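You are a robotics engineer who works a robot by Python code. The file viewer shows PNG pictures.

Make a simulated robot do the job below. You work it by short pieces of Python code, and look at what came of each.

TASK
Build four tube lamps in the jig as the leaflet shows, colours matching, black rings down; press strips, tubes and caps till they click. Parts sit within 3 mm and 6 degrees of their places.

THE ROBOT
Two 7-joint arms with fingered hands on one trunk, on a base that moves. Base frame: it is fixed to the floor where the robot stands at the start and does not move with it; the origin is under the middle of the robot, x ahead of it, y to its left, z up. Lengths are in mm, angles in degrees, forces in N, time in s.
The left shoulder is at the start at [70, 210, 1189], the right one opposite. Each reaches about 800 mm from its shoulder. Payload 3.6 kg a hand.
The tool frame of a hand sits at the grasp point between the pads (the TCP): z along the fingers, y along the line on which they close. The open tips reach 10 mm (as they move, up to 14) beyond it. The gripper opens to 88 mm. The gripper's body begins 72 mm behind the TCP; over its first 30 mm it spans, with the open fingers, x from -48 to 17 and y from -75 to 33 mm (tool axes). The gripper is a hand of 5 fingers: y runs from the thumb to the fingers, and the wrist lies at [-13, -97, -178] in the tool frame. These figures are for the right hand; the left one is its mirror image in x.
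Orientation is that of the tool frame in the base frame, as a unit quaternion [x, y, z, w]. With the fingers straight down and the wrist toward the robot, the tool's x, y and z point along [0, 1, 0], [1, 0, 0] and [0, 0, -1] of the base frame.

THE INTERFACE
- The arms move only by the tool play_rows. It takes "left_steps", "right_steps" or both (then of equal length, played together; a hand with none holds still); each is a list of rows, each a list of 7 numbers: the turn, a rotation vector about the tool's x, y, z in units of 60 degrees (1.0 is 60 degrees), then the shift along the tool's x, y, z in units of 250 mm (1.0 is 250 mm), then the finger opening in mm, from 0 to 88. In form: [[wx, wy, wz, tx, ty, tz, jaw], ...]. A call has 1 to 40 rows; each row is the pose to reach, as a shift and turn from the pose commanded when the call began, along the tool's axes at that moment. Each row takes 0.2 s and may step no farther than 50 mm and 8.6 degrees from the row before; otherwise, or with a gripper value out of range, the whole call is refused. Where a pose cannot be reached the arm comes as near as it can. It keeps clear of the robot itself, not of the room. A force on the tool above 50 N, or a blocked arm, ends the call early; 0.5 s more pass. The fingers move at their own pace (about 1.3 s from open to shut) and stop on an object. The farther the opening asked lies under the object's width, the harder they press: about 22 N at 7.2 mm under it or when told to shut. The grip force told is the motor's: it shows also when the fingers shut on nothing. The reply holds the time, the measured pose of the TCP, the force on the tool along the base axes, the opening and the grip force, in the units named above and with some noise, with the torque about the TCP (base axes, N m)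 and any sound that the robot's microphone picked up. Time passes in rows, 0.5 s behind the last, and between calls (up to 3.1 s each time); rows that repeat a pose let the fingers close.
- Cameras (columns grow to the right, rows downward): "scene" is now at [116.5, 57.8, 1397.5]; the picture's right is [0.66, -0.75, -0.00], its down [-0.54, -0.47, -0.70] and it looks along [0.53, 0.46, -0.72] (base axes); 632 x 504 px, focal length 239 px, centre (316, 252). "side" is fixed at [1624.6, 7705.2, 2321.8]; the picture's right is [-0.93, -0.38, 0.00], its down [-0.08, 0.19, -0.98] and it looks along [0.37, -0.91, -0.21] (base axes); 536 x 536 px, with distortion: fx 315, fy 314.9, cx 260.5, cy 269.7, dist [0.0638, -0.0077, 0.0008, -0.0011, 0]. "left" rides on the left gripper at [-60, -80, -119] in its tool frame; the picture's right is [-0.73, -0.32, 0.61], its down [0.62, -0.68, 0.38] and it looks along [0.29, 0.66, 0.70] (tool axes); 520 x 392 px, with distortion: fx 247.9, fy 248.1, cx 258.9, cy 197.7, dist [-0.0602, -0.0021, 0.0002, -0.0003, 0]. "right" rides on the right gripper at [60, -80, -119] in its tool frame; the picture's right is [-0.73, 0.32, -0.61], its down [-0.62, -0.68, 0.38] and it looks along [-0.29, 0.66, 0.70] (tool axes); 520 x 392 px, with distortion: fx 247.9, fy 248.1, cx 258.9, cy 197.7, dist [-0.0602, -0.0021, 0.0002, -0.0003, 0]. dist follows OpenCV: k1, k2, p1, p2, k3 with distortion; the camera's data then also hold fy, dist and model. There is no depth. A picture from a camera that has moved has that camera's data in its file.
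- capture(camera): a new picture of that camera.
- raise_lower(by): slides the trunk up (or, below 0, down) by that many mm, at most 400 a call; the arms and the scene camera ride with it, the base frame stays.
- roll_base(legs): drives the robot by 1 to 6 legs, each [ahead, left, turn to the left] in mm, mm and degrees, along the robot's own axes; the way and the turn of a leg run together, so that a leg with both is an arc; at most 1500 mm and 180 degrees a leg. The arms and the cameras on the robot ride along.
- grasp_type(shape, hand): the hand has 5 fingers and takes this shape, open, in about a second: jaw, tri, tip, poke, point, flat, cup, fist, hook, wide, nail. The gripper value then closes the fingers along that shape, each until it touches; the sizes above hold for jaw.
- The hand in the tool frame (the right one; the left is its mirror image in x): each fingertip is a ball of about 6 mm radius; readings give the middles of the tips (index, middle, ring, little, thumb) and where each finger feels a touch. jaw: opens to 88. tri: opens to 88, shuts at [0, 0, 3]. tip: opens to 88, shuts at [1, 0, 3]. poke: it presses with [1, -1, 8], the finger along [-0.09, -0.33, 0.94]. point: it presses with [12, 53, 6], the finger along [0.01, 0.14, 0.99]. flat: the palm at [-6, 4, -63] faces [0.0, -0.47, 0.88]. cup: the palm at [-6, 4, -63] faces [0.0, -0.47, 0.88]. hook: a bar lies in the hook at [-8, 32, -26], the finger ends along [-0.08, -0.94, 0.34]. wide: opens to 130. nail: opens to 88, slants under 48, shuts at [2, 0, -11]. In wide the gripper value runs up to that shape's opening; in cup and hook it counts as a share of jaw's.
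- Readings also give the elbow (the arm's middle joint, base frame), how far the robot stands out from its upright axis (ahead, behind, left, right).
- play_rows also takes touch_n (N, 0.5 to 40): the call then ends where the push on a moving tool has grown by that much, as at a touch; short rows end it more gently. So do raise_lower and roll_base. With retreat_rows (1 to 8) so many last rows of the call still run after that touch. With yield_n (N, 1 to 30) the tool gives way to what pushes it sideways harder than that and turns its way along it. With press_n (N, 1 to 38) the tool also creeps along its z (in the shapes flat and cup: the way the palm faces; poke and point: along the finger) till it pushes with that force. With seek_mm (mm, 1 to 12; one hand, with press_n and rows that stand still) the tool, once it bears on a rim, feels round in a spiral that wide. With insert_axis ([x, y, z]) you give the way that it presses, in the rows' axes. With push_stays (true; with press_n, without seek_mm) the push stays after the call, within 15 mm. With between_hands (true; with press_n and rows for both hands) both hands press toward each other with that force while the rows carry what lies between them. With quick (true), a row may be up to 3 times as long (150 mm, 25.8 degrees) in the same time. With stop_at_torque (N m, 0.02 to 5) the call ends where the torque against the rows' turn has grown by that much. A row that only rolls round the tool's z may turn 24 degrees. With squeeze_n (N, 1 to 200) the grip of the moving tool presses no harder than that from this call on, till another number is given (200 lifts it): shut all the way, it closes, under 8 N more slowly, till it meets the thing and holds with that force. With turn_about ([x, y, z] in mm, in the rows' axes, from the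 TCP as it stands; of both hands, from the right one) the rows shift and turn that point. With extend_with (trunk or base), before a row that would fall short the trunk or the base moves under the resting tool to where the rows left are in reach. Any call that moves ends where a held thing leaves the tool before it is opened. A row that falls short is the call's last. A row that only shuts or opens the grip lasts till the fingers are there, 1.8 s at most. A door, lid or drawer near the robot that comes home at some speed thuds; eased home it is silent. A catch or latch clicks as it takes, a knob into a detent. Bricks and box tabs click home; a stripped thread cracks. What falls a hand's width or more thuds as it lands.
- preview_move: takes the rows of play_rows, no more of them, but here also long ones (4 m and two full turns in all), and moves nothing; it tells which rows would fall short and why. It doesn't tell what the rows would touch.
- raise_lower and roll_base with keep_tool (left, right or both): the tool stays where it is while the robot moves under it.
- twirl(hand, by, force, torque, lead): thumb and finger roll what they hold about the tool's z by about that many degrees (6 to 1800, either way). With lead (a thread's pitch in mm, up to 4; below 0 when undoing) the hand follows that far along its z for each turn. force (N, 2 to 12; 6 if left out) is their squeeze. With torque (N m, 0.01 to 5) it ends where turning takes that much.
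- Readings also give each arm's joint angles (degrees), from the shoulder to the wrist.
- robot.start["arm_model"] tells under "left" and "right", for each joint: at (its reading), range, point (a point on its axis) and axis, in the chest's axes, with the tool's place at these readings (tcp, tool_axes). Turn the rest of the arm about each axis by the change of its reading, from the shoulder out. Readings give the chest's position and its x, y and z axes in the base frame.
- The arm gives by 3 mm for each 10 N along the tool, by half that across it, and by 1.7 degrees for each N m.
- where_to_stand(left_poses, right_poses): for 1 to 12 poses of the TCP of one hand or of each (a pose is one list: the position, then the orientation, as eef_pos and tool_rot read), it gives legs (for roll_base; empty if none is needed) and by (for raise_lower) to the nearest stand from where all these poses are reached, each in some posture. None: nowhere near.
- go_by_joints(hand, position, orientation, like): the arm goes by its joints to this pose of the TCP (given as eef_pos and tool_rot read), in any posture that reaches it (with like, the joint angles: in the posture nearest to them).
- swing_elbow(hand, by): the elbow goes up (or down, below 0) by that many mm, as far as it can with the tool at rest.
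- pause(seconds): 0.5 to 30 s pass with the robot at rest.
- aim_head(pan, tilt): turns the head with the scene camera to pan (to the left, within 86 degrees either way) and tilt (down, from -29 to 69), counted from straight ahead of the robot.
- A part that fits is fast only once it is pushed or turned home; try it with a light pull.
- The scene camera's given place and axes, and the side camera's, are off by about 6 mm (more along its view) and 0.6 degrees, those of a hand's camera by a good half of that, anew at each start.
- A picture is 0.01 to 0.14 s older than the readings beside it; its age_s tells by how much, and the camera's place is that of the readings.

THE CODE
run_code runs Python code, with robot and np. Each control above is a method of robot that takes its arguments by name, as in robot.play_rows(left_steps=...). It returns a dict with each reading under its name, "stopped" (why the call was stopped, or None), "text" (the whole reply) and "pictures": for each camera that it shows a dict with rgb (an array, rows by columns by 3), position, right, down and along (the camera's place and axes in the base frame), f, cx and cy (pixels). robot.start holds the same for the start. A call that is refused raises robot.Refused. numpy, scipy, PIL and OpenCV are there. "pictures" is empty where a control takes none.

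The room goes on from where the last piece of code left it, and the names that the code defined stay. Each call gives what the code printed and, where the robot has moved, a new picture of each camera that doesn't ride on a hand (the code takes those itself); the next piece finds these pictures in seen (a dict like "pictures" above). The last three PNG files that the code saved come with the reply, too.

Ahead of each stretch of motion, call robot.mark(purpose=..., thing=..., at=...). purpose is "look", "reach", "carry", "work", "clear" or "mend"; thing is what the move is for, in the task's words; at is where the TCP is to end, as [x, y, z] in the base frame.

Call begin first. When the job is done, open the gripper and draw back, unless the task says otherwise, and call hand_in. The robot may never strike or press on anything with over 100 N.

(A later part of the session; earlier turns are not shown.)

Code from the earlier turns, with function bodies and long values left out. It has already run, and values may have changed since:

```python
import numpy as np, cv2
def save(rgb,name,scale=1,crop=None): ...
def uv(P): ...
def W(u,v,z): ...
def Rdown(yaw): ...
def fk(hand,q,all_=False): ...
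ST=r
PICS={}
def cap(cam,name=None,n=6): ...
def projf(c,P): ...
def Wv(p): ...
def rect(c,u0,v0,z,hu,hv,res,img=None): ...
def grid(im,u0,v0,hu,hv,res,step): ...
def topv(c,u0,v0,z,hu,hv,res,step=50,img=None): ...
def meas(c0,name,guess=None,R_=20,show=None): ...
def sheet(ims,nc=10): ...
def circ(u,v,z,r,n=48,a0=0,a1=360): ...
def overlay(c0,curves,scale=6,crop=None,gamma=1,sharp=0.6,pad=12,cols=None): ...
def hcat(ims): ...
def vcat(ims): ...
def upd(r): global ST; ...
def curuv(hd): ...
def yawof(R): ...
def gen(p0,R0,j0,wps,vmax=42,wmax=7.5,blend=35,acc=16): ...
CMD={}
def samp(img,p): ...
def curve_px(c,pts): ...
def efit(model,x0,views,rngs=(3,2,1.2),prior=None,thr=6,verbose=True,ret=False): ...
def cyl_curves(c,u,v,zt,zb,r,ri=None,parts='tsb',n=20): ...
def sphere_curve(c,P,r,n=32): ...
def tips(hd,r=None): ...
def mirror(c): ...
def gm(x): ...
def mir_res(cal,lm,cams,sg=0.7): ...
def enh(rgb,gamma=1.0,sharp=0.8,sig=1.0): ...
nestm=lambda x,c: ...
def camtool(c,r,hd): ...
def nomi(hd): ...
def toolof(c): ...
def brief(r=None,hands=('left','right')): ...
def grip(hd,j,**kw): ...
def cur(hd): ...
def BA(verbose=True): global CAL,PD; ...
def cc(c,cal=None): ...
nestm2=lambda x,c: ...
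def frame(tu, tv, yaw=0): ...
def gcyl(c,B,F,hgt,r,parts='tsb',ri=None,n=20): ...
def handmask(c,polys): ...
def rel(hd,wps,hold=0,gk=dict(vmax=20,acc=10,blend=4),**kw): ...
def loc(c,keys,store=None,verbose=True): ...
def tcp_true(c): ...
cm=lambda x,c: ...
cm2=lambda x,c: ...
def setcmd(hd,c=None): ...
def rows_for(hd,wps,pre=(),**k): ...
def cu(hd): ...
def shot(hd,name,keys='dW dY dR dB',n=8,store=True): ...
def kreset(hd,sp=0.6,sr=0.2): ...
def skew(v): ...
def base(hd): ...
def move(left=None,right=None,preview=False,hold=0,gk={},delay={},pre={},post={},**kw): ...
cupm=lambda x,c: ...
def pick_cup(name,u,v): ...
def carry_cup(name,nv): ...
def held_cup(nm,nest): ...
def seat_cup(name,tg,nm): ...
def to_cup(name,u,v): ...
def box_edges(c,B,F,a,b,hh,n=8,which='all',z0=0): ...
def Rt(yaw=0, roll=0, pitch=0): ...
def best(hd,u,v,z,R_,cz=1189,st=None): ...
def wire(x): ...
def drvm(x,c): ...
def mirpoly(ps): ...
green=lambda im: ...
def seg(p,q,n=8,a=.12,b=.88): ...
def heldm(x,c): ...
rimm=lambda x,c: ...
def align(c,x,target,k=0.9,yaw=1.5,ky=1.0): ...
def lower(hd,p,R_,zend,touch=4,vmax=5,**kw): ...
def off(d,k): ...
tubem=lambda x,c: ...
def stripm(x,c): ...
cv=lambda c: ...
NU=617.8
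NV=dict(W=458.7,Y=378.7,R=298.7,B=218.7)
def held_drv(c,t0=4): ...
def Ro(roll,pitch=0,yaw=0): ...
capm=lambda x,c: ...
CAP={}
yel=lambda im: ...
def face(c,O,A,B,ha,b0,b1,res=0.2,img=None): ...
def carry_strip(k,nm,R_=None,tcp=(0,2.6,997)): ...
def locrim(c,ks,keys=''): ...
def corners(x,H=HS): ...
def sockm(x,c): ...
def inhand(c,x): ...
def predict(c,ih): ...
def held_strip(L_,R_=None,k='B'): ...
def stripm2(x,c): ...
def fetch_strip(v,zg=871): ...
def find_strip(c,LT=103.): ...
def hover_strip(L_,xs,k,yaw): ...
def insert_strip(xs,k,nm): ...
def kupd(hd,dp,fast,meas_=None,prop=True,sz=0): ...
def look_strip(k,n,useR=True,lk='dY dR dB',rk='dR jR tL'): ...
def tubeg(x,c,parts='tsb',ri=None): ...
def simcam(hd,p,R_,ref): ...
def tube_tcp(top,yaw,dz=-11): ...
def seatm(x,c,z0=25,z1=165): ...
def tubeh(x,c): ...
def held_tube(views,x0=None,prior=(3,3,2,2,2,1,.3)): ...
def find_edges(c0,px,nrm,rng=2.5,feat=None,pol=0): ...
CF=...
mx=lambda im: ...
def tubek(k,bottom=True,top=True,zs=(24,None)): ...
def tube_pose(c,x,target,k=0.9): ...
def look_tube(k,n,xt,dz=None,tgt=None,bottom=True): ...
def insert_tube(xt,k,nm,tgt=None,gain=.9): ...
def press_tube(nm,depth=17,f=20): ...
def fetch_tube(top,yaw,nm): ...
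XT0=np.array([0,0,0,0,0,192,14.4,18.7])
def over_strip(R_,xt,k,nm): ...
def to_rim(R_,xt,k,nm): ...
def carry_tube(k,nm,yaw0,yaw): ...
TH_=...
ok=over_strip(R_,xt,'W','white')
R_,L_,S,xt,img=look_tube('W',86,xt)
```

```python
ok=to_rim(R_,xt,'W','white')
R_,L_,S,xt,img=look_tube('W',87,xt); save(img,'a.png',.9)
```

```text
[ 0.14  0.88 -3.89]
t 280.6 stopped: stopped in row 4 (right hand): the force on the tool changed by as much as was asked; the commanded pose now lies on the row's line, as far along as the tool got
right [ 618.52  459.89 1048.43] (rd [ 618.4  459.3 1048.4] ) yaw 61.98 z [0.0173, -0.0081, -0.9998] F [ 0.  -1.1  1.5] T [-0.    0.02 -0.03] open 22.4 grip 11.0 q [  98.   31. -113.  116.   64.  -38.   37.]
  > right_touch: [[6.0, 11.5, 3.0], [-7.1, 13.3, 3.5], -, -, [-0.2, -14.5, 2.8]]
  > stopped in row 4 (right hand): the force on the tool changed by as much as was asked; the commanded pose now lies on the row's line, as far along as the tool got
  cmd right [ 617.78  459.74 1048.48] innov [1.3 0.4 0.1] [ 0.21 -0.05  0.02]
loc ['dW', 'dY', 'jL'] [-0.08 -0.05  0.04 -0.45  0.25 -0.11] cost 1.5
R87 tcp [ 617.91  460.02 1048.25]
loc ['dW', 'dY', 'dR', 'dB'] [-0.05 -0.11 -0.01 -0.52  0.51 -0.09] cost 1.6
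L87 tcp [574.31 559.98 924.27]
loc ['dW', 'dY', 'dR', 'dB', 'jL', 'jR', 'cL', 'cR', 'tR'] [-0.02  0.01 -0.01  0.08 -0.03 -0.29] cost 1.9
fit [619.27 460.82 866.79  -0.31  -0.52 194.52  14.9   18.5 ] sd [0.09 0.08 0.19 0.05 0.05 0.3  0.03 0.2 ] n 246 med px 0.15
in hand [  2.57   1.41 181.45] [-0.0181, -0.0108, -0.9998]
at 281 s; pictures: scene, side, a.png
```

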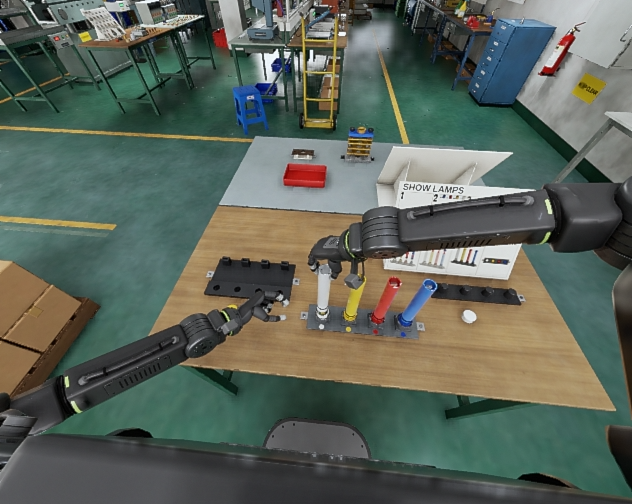

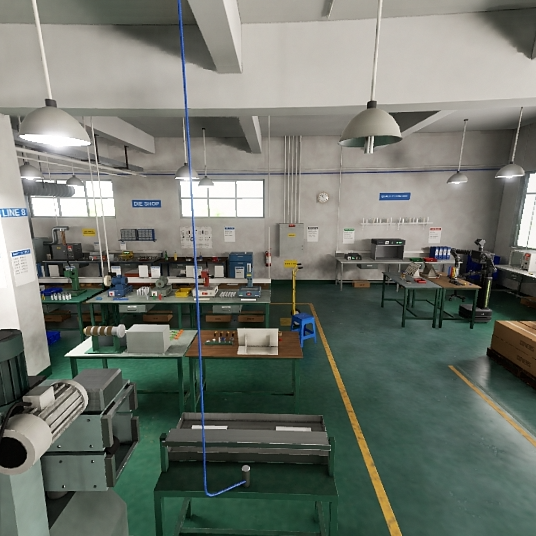

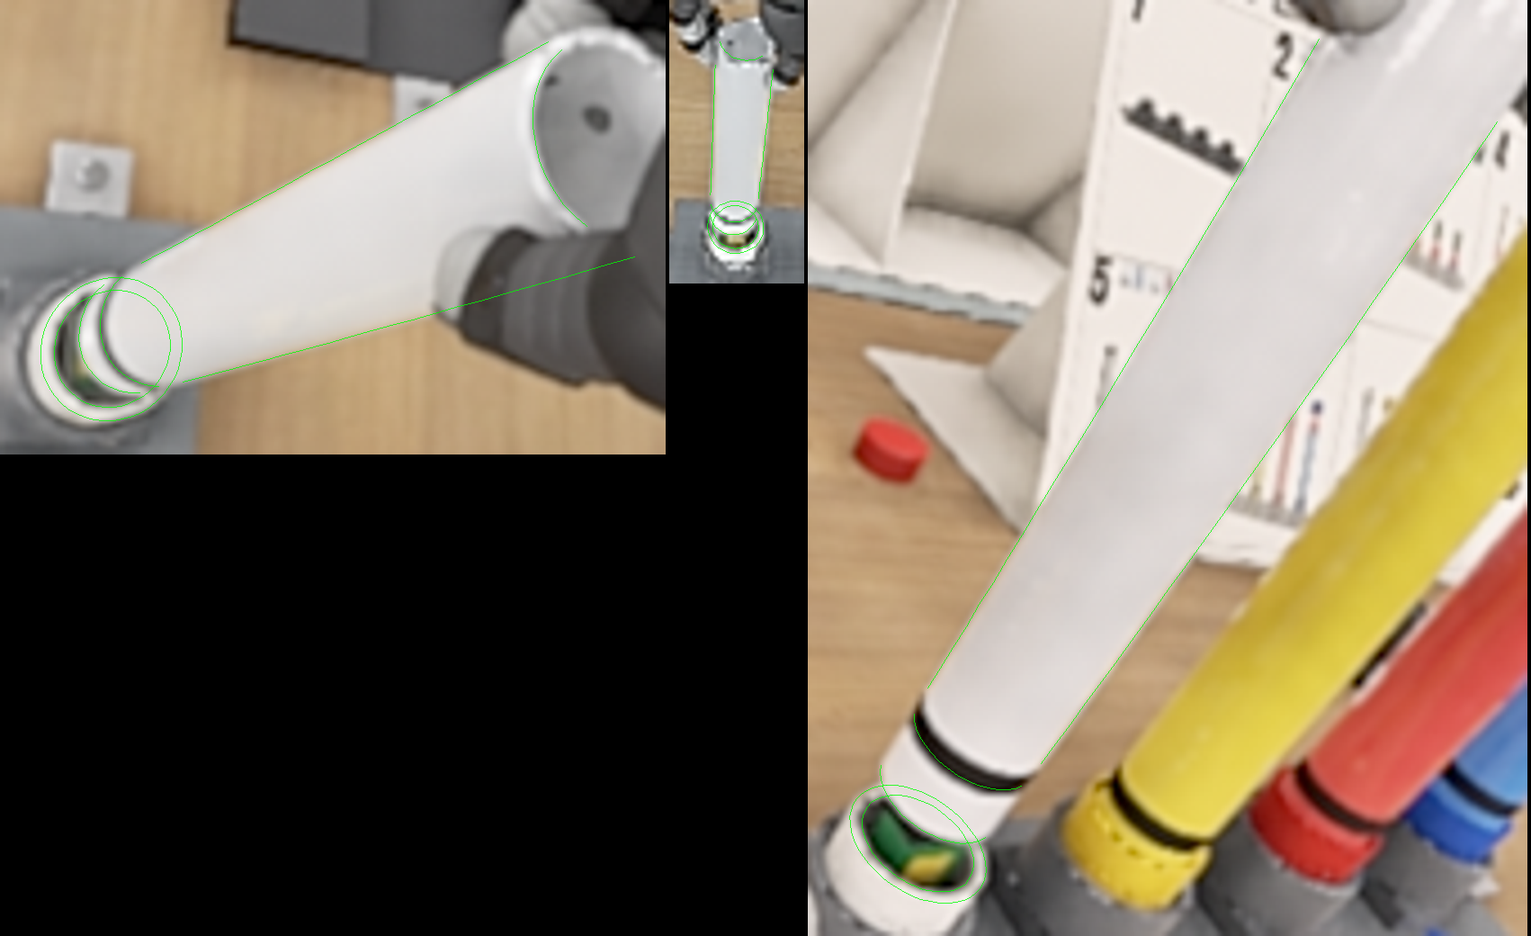

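```python
pr=cu('right'); Rr=CMD['right'][1]; d=np.array([-1.3,-2.0])
robot.mark(purpose="carry",thing="white tube over the driver to the cup's rim",at=W(*(pr+[*d,-14])).tolist())
move(right=[(pr+[0,0,2.2],Rr,None),(pr+[*d,2.2],Rr,None),(pr+[*d,-14],Rr,None)],gk=dict(vmax=3.5,wmax=1,acc=3,blend=.3),touch_n=3.5,hold=1)
R_,L_,S,xt,img=look_tube('W',88,xt); save(img,'a.png',.9)
```

```text
t 282.7 stopped: None
right [ 615.47  457.91 1033.97] (rd [ 614.8  457.6 1034.6] ) yaw 62.02 z [0.018, -0.0075, -0.9998] F [-0.5  0.7 -1.3] T [-0.01  0.05  0.  ] open 22.4 grip 10.9 q [  96.   31. -114.  116.   61.  -37.   38.]
  > right_touch: [[5.2, 12.8, 3.5], [-6.7, 14.1, 2.5], -, -, [-1.5, -15.1, 2.2]]
  cmd right [ 616.14  457.82 1034.25] innov [-1.   0.2 -0.5] [ 0.17 -0.05  0.06]
loc ['dW', 'dY', 'jL'] [-0.12  0.01  0.04 -0.04  0.33 -0.25] cost 1.9
R88 tcp [ 616.12  457.52 1033.29]
loc ['dW', 'dY', 'dR', 'dB'] [-0.05 -0.09  0.   -0.59  0.47 -0.12] cost 1.4
L88 tcp [574.5  560.05 924.18]
loc ['dW', 'dY', 'dR', 'dB', 'jL', 'jR', 'cL', 'cR', 'tR'] [-0.02 -0.   -0.02  0.06 -0.03 -0.26] cost 1.9
fit [618.03 458.42 852.75  -0.25  -0.55 193.11  14.94  18.02] sd [0.1  0.08 0.21 0.06 0.05 0.31 0.04 0.25] n 247 med px 0.14
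in hand [  2.21   1.5  180.53] [-0.02, -0.0094, -0.9998]
at 283 s; pictures: scene, side, a.png
```

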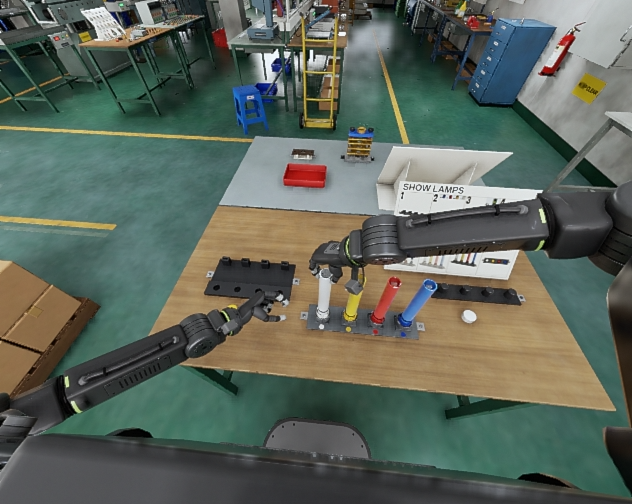

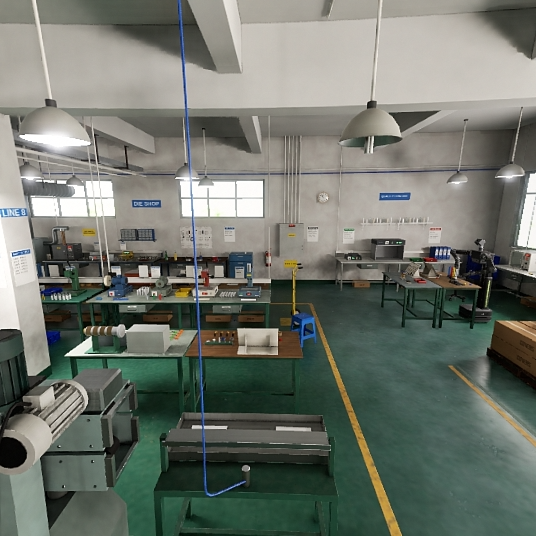

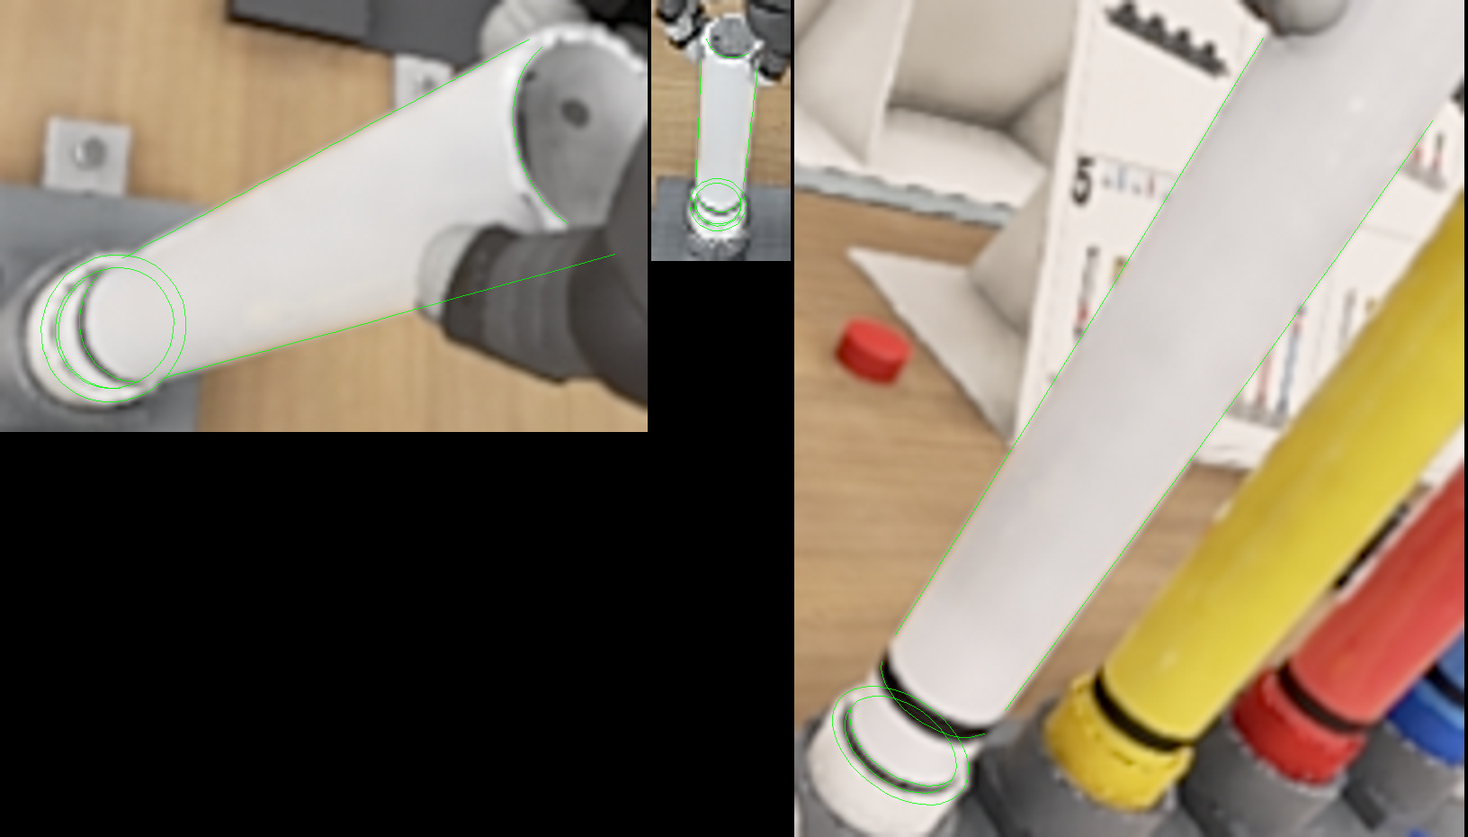

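```python
ok=insert_tube(xt,'W','white',gain=.6); print(ok)
R_,L_,S,xt2,img=look_tube('W',89,xt,bottom=not ok); save(img,'a.png',.9)
```

```text
t 283.9 stopped: None
right [ 615.06  457.87 1028.29] (rd [ 614.4  457.9 1028.3] ) yaw 61.99 z [0.0181, -0.0083, -0.9998] F [ 0.3  0.2 -0.1] T [ 0.01 -0.04 -0.02] open 22.4 grip 10.1 q [  95.   31. -114.  116.   60.  -37.   38.]
  > right_touch: [[6.4, 13.2, 3.3], [-7.1, 13.9, 3.5], -, -, [-1.6, -15.3, 2.0]]
  cmd right [ 615.78  457.97 1028.43] innov [-1.  -0.1 -0.2] [ 0.08 -0.05  0.01]
t 286.1 stopped: None
right [ 615.38  458.74 1018.13] (rd [ 615.3  458.4 1018.1] ) yaw 62.06 z [0.0234, -0.0107, -0.9997] F [-0.2  0.5 17.3] T [0.06 0.01 0.  ] open 20.9 grip 18.2 q [  93.   30. -114.  115.   58.  -37.   39.]
  > right_touch: [[6.2, 12.1, 4.1], [-7.0, 14.4, 1.5], -, -, [0.1, -15.0, 2.5]]
  > heard: snap
  cmd right [ 615.79  458.   1011.51] innov [-0.3  0.6  1.2] [-0.08 -0.35  0.08]
True
loc ['dW', 'dY', 'jL'] [-0.05 -0.01  0.01 -0.2   0.26  0.13] cost 0.8
R89 tcp [ 615.46  458.75 1017.79]
loc ['dW', 'dY', 'dR', 'dB'] [ 0.02 -0.15  0.01 -0.15  0.04  0.38] cost 1.6
L89 tcp [573.21 560.17 924.27]
loc ['dW', 'dY', 'dR', 'dB', 'jL', 'jR', 'cL', 'cR', 'tR'] [-0.02  0.   -0.03  0.12 -0.03 -0.25] cost 1.7
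fit [617.48 459.   840.63  -0.18  -0.45 192.17  14.96  18.25] sd [0.1  0.1  0.72 0.06 0.05 0.76 0.04 0.68] n 210 med px 0.14
in hand [  2.82   1.08 177.15] [-0.0263, -0.0079, -0.9996]
at 286 s; pictures: scene, side, a.png
```

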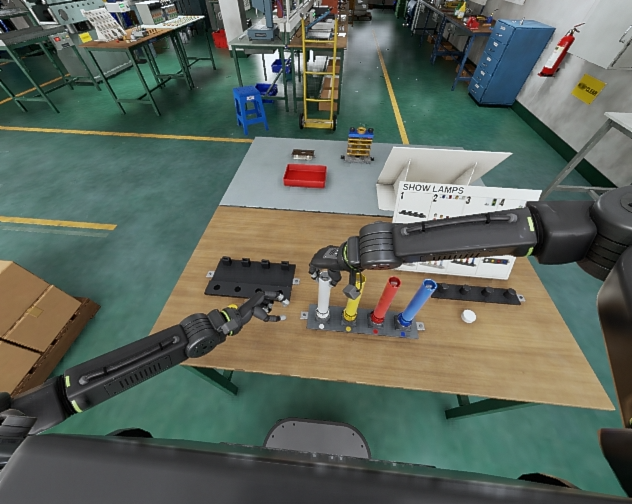

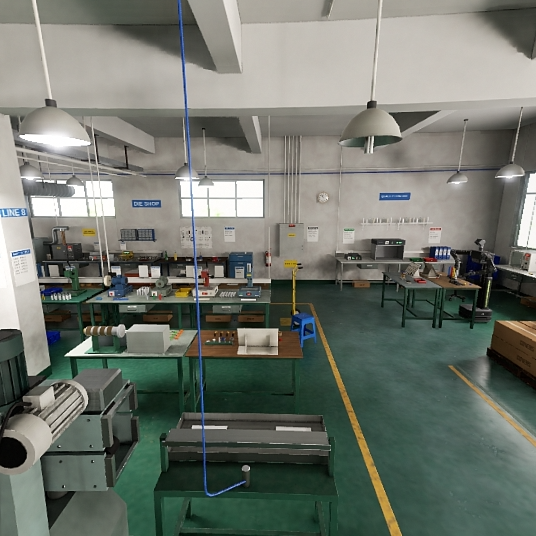

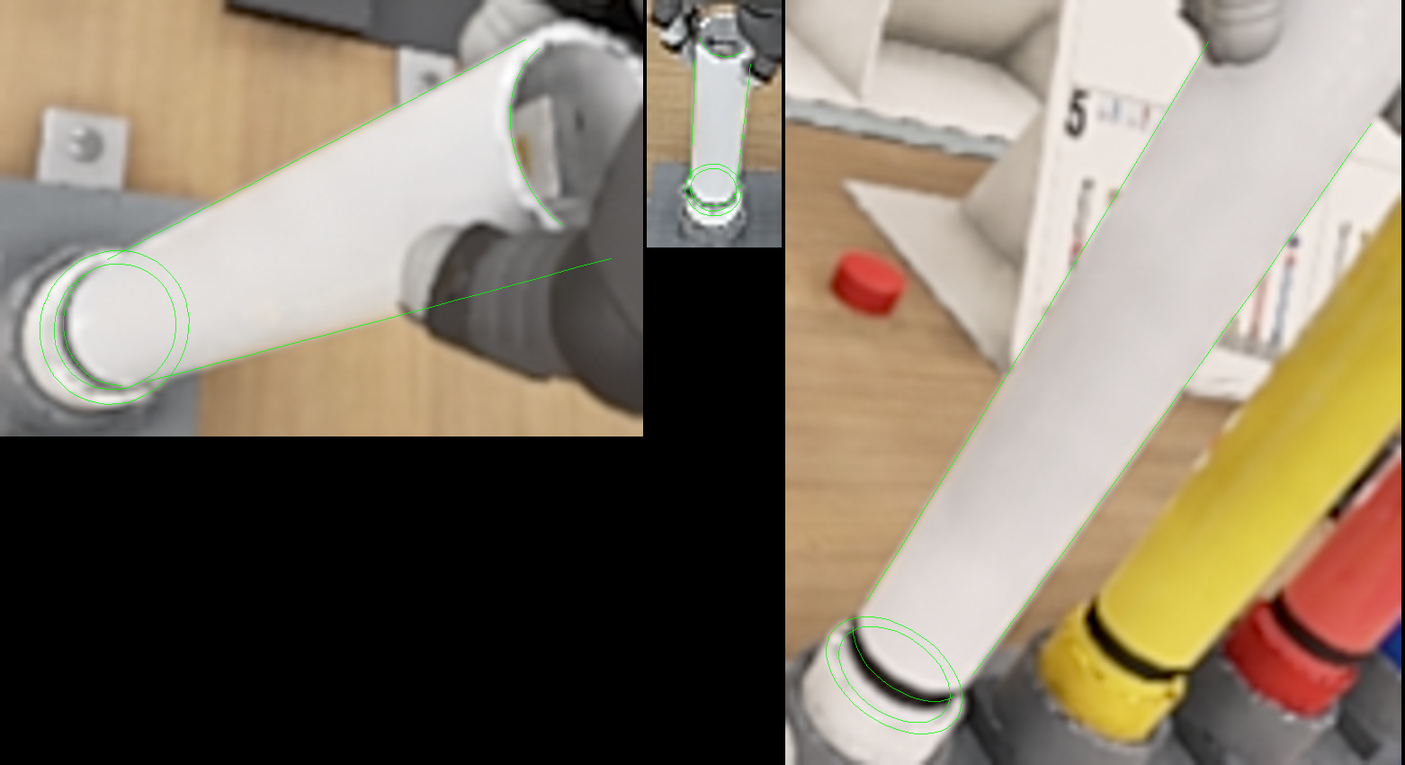

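```python
S=PICS['S89']
for k in 'WYBR':
    x=efit(capm,[*CAP[k][:2],815,17.8],[S]+([PICS['L89']] if k=='R' else [])+([PICS['R71']] if k=='W' else []),prior=[3,3,.7,.3],rngs=(2,1.5,1),verbose=False); print(k,x,CAP[k])
for nm,hd,(u,v,z,yaws) in [('white cap','right',(662,11,811,(-25,-10,10))),('white lamp','right',(618,459,1035,(50,62))),('yellow cap','left',(609,740,811,(-20,0,15))),('blue cap','left',(539,797,811,(-10,10,25))),('yellow lamp','left',(618,379,1035,(-30,-50,-65))),('blue lamp','left',(618,219,1035,(-45,-60,-75)))]:
    print(nm,[(y,)+best(hd,u,v,z,Rdown(y),1300,st=(174,444))[:2] for y in yaws])
save(hcat([overlay(S,[p for p,o in capm([*CAP[k][:2],815,18],cc(S))],10,gamma=.8,pad=10) for k in 'WYBR']),'a.png')
```

```text
W [661.92  11.29 815.21  18.11] [661.75  11.31 815.72  17.99]
Y [604.57 739.43 815.51  20.36] [608.79 739.67 814.28  18.07]
B [540.9  797.42 815.04  22.1 ] [539.22 796.93 811.27  18.06]
R [881.67 306.97 815.4   17.01] [882.15 305.96 815.42  17.33]
white cap [(-25, np.float64(0.0), -45), (-10, np.float64(0.0), -57), (10, np.float64(0.0), -60)]
white lamp [(50, np.float64(0.0), -27), (62, np.float64(0.0), -31)]
yellow cap [(-20, np.float64(0.0), -47), (0, np.float64(0.0), -42), (15, np.float64(0.0), -29)]
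blue cap [(-10, np.float64(0.0), -39), (10, np.float64(0.0), -35), (25, np.float64(0.0), -27)]
yellow lamp [(-30, np.float64(0.0), -18), (-50, np.float64(0.0), -26), (-65, np.float64(0.0), -33)]
blue lamp [(-45, np.float64(0.0), -16), (-60, np.float64(0.0), -18), (-75, np.float64(0.0), -19)]
at 286 s; pictures: a.png
```

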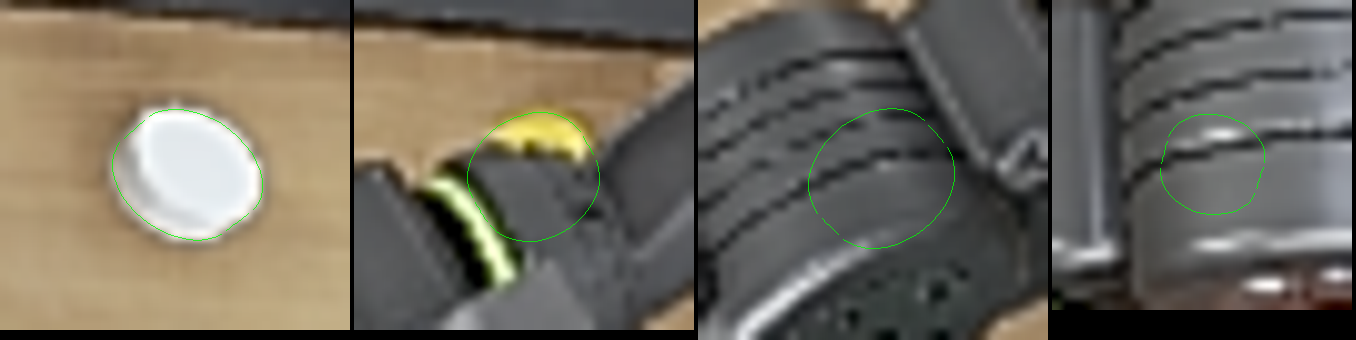

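```python
pr=cu('right'); Rr=CMD['right'][1]; yaw=0; G=Rdown(yaw); g=tube_tcp((661.9,11.3,811),yaw,0)
robot.mark(purpose="reach",thing="white cap",at=W(*g).tolist())
mv=dict(right=[(pr+[0,0,60],Rr,44),((640,150,1066),Rdown(28),50),((g[0],g[1]+10,960),Rdown(6),52),((g[0],g[1],900),G,52),(g+[0,0,26],G,52)],pre=dict(right=[40]),gk=dict(blend=[22,60,35,15],acc=13))
if 'every row is in reach' in move(**mv,preview=True)['text']: move(**mv,hold=1)
R_=shot('right','R90','dB jR tL tR',store=False); L_=shot('left','L90','dW dY dR dB',store=False); S=shot('scene','S90','dW dY dR dB jL jR cL cR tL tR',store=False)
save(overlay(R_,[p for p,o in capm([661.9,11.3,815,18],cc(R_))],7,gamma=.8,pad=45),'a.png')
```

```text
20 rows; every row is in reach
right 
t 293.2 stopped: None
right [660.08   9.87 835.68] (rd [660.    9.4 835.4] ) yaw -0.15 z [0.0007, -0.0013, -1.0] F [-0.2 -0.2 -0.3] T [-0.    0.02  0.01] open 52.0 grip 0.0 q [  63.   69. -110.   84.   26.  -15.   72.]
  cmd right [660.61  10.89 836.6 ] innov [-0.9 -1.4 -1.3] [-0.07 -0.04 -0.15]
loc ['tL', 'tR'] [-0.18  0.03  0.26  0.05  0.65 -2.22] cost 12.9
R90 tcp [657.85  10.31 837.14]
loc ['dW', 'dY', 'dR', 'dB'] [ 0.01 -0.1   0.05 -0.32 -0.05  0.23] cost 1.8
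L90 tcp [574.02 558.95 924.39]
loc ['dW', 'dY', 'dR', 'dB', 'jL', 'jR', 'cL', 'cR', 'tR'] [-0.02  0.01  0.    0.05 -0.02 -0.27] cost 1.5
at 293 s; pictures: scene, side, a.png
```

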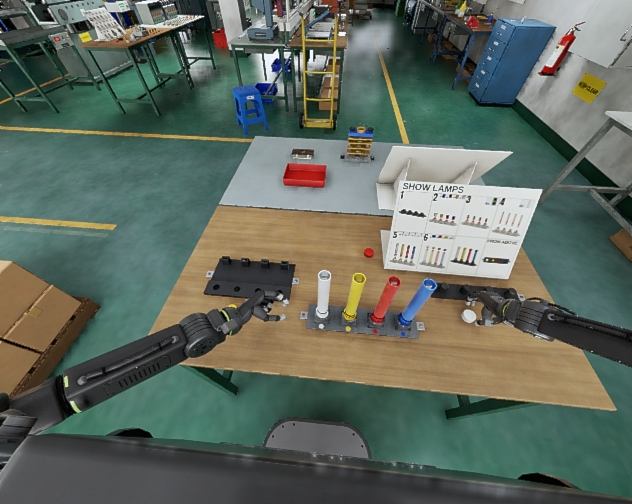

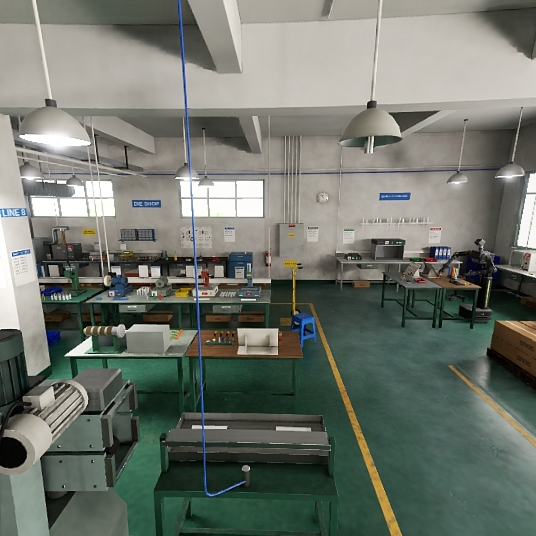

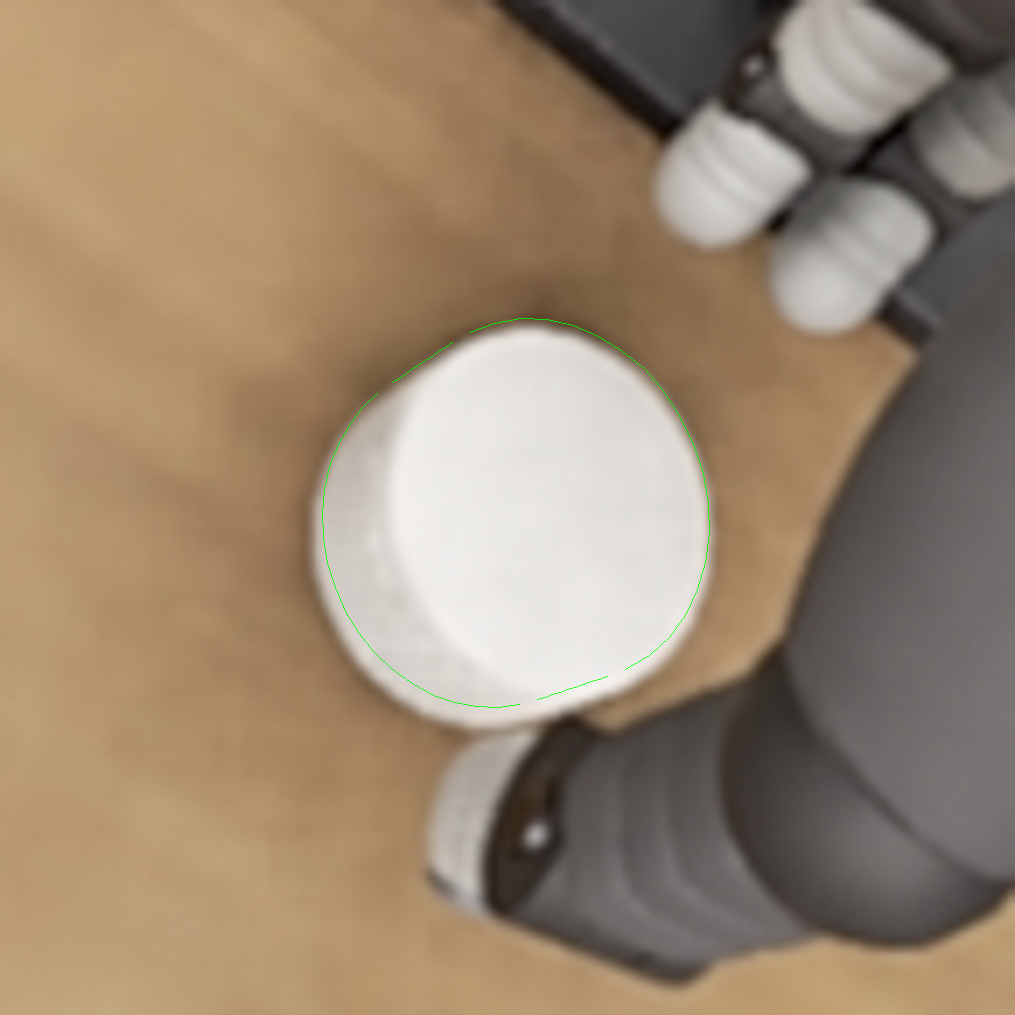

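```python
R_.pop('pd',None)
capf=lambda x,c: cyl_curves(c,x[0],x[1],x[2],800,x[3],parts='tsbf')
xc=efit(capf,[660.5,10.5,815,18],[R_],prior=[3,3,2,1],rngs=(3,2,1.2)); print('tcp',tcp_true(R_)[0],cu('right'))
a=overlay(R_,[p for p,o in capf(xc,cc(R_))],7,gamma=.8,pad=15)
def lampm(k):
    def m(x,c):
        # x: top u,v,z, r ; foot fixed in the cup
        B=np.array([NU,NV[k],838.]); d=x[:3]-B; F=frame(np.degrees(d[0]/d[2]),np.degrees(d[1]/d[2])); Lh=np.linalg.norm(d)
        C=F.T@(uv(c['position'])-B); a=np.degrees(np.arctan2(C[1],C[0])); r=x[3]; b=np.degrees(np.arccos(r/np.hypot(*C[:2]))); o=[]
        for s in(1,-1):
            t=np.radians(a+s*b); o.append((seg([r*np.cos(t),r*np.sin(t),Lh-110],[r*np.cos(t),r*np.sin(t),Lh-3],20,0,1),{'feat':CF[k],'thr':8}))
        if C[2]>Lh: o.append((circ(0,0,Lh,r,20,a+b+5,a+360-b-5),{'feat':CF[k],'thr':8}))
        else: o.append((circ(0,0,Lh,r,20,a-b+10,a+b-10),{'feat':CF[k],'thr':8}))
        return [(p@F.T+B,q) for p,q in o]
    return m
TOP={}
for k in 'WYRB': TOP[k]=efit(lampm(k),[NU,NV[k],1032,14.5],[S,L_],prior=[3,3,2,.3],rngs=(2,1.5,1))
save(hcat([a]+[overlay(c,[p for k in 'WYRB' for p,o in lampm(k)(TOP[k],cc(c))],5,gamma=.8) for c in(L_,S)]),'a.png')
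```

```text
fit [661.73  11.55 815.88  17.97] sd [0.08 0.07 0.15 0.04] n 80 med px 0.09
tcp [660.14  10.33 835.97] [660.61  10.89 836.6 ]
fit [ 618.33  458.17 1031.82   15.01] sd [0.13 0.14 0.08 0.05] n 104 med px 0.13
fit [ 618.37  378.4  1032.66   14.5 ] sd [0.15 0.21 0.07 0.06] n 124 med px 0.21
fit [ 617.43  297.98 1032.64   14.36] sd [0.13 0.23 0.07 0.07] n 121 med px 0.18
fit [ 615.33  220.76 1037.77   13.63] sd [0.25 0.36 0.58 0.09] n 95 med px 0.20
at 293 s; pictures: none, as the robot has not moved
```

```python
def grip_cap(hd,xc,c,yaw,nm):
    t=tcp_true(c)[0]; g=tube_tcp((xc[0],xc[1],811.5),yaw,0); g=g-0.5*(t-cu(hd))*[1,1,0]
    robot.mark(purpose="reach",thing="%s cap"%nm,at=W(*g).tolist())
    move(**{hd:[(g+[0,0,10],Rdown(yaw),48),(g,Rdown(yaw),46)]},gk=dict(vmax=10,acc=6,blend=4),post={hd:[0]},squeeze_n=11); print(ST[hd+'_fingertips'])
    return 26<ST[hd+'_opening']<37
ok=grip_cap('right',xc,R_,0,'white')
R_=shot('right','R91','',store=False)
save(overlay(R_,[p for p,o in capf(xc,cc(R_))],7,gamma=.8,pad=30),'a.png')
```

```text
t 296.0 stopped: None
right [660.51  12.2  811.96] (rd [660.2  12.4 812.4] ) yaw -0.13 z [0.002, -0.0016, -1.0] F [0.4 0.1 0.6] T [-0.02  0.01  0.02] open 29.9 grip 8.8 q [  56.   66. -106.   79.   21.  -13.   76.]
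  > right_touch: [[6.6, 16.6, 3.1], [-5.8, 17.4, 3.0], -, -, [0.3, -17.9, 1.9]]
  cmd right [660.69  12.04 811.8 ] innov [-0.6  0.4  0.5] [-0.09 -0.11 -0.14]
[[7.0, 20.2, 3.4], [-7.3, 21.5, 3.2], [-20.6, -5.1, -51.2], [-29.8, -7.1, -56.2], [0.6, -21.6, 1.8]]
R91 tcp [660.77  11.99 811.51]
at 296 s; pictures: scene, side, a.png
```

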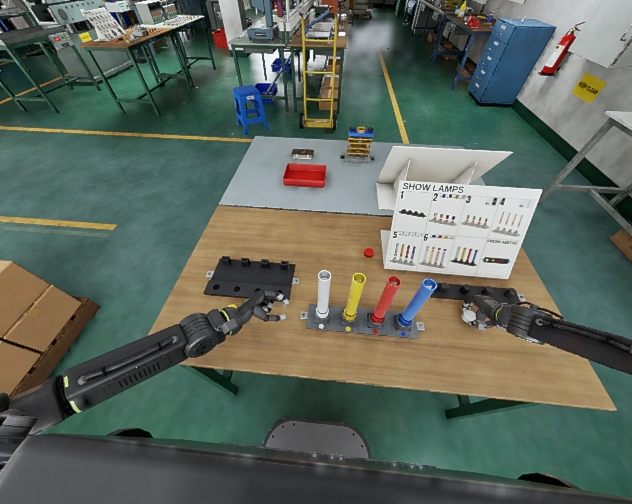

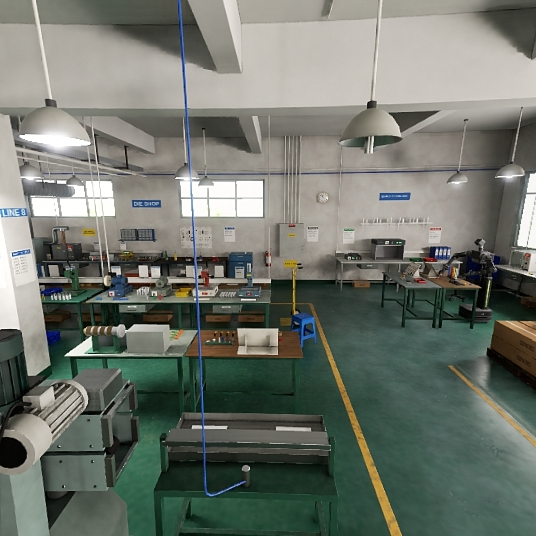

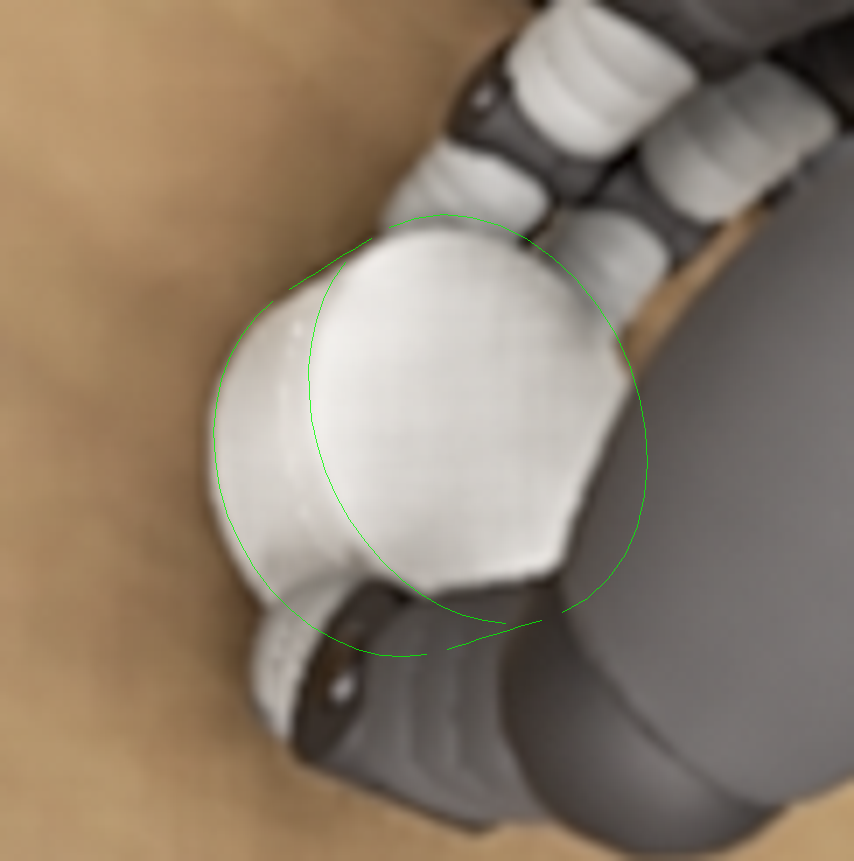

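```python
pr=cu('right'); yaw=60; G=Rdown(yaw); tgt=tube_tcp((618.3,458.2,1050),yaw,0)
robot.mark(purpose="carry",thing="white cap to the white tube",at=W(*tgt).tolist())
mv=dict(right=[(pr+[0,0,70],Rdown(0),None),((655,40,1010),Rdown(10),None),((640,150,1074),Rdown(26),None),((tgt[0],tgt[1],1068),G,None),(tgt,G,None)],gk=dict(blend=[30,50,50,14],acc=12))
if 'every row is in reach' in move(**mv,preview=True)['text']: move(**mv,hold=1)
R_=shot('right','R92','dW dY dR jL',store=False); L_=shot('left','L92','dW dY dR dB',store=False); S=shot('scene','S92','dW dY dR dB jL jR cL cR tL tR',store=False)
def caph(x,c,parts='tsbf'): return gcyl(c,x[:3],frame(x[3],x[4]),15.9,18.0,parts)
t,Rt_=tcp_true(R_); x0=np.r_[t+Rt_@[0,.6,11.5],0,0]
save(hcat([overlay(c,[p for p,o in caph(x0,cc(c))]+[circ(*TOP['W'][:3],14.5)],s,gamma=.8,pad=p) for c,s,p in((R_,7,25),(L_,7,25),(S,14,12))]),'a.png',.9)
```

```text
19 rows; every row is in reach
right 
t 301.3 stopped: None
right [ 616.82  455.61 1049.92] (rd [ 616.3  456.  1049.8] ) yaw 60.06 z [-0.0034, 0.0013, -1.0] F [ 0.3 -0.9 -0.5] T [-0.03  0.01  0.03] open 28.2 grip 11.1 q [  95.   33. -109.  117.   64.  -41.   37.]
  > right_touch: [[6.1, 16.5, 3.0], [-5.5, 17.2, 3.0], -, -, [-0.5, -17.0, 2.5]]
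  cmd right [ 617.39  456.75 1050.1 ] innov [-1.  -1.8 -0.1] [0.07 0.19 0.06]
loc ['dW', 'dY', 'jL'] [ 0.01  0.01  0.08 -0.21 -0.18  0.26] cost 1.5
R92 tcp [ 617.28  455.57 1049.81]
loc ['dW', 'dY', 'dR', 'dB'] [-0.06  0.   -0.07  0.28  0.61 -0.29] cost 1.5
L92 tcp [574.49 559.95 923.98]
loc ['dW', 'dY', 'dR', 'dB', 'jL', 'jR', 'cL', 'cR', 'tR'] [-0.02  0.01  0.    0.07  0.   -0.25] cost 1.0
at 301 s; pictures: scene, side, a.png
```

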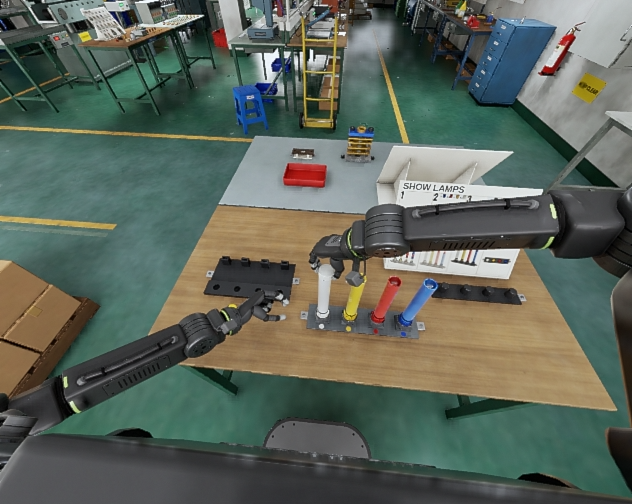

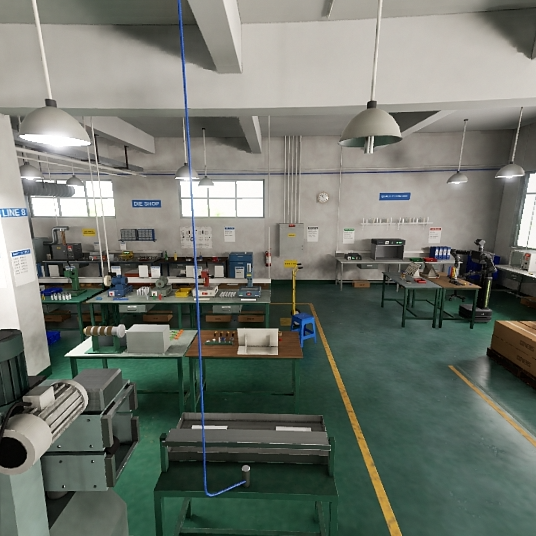

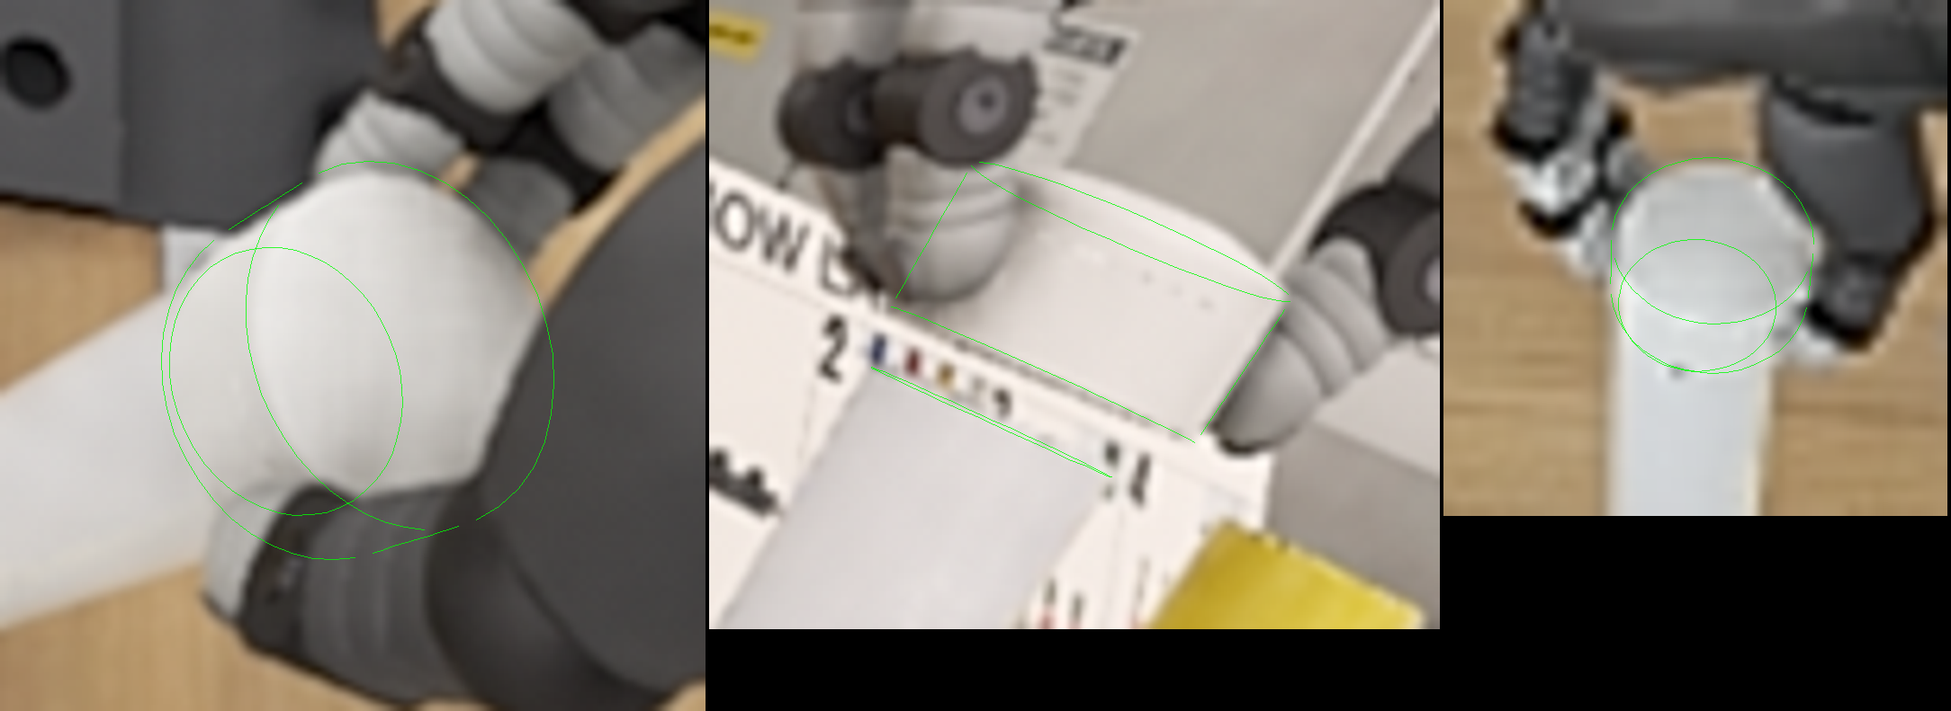

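```python
def stretch(c,lo,hi):
    d=dict(c); d['rgb']=np.clip((c['rgb']-lo)*255/(hi-lo),0,255); return d
def capv(x,c,R0=18.0):
    F=frame(x[3],x[4]); C=F.T@(uv(c['position'])-x[:3]); a=np.degrees(np.arctan2(C[1],C[0])); b=np.degrees(np.arccos(R0/np.hypot(*C[:2]))); H=15.9; o=[]; th={'thr':2.0}
    if c['cam']=='right':
        o+=[(circ(0,0,H,R0,24,a-b-75,a+20),th),(circ(0,0,0,R0,14,a-b+3,a+20),th)]
        t=np.radians(a-b); o.append((seg([R0*np.cos(t),R0*np.sin(t),0],[R0*np.cos(t),R0*np.sin(t),H],8),th))
    elif c['cam']=='left':
        o+=[(circ(0,0,H,R0,16,a+b+10,a+215),th),(circ(0,0,0,R0,16,a-50,a+75),{'feat':mx,'pol':2,'thr':2})]
    else: o+=[(circ(0,0,H,R0,16,a+b+45,a+360-b-25),th)]
    return [(p@F.T+x[:3],q) for p,q in o]
xc=efit(capv,x0+[-.5,-.7,0,0,0],[R_,L_,S],prior=[2,2,1,3,3],rngs=(2.5,1.5,1)); print(inhand(R_,np.r_[xc,0]))
def lampv(k):
    def m(x,c):
        o=lampm(k)(x,c)[:2]
        return [(p[:-5] if c['cam']!='left' else p,dict(q,thr=3)) for p,q in o]
    return m
xl=efit(lampv('W'),TOP['W'],[R_,L_,S],prior=[2,2,.01,.1],rngs=(2,1.2,1))
save(hcat([overlay(stretch(c,150,245),[p for p,o in capv(xc,cc(c))+lampv('W')(xl,cc(c))],s,crop=cr) for c,s,cr in((R_,7,(170,190,290,300)),(L_,7,(385,20,480,130)))]),'a.png')
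```

```text
fit [ 617.99  455.51 1037.28    2.04   -0.04] sd [0.12 0.09 0.06 0.26 0.24] n 83 med px 0.22
(array([-0.69,  0.31, 12.53]), array([[-0.87,  0.5 , -0.03],
       [ 0.5 ,  0.87,  0.02],
       [ 0.03,  0.  , -1.  ]]))
fit [ 618.54  458.19 1031.82   14.95] sd [0.09 0.07 0.01 0.03] n 101 med px 0.09
at 301 s; pictures: a.png
```

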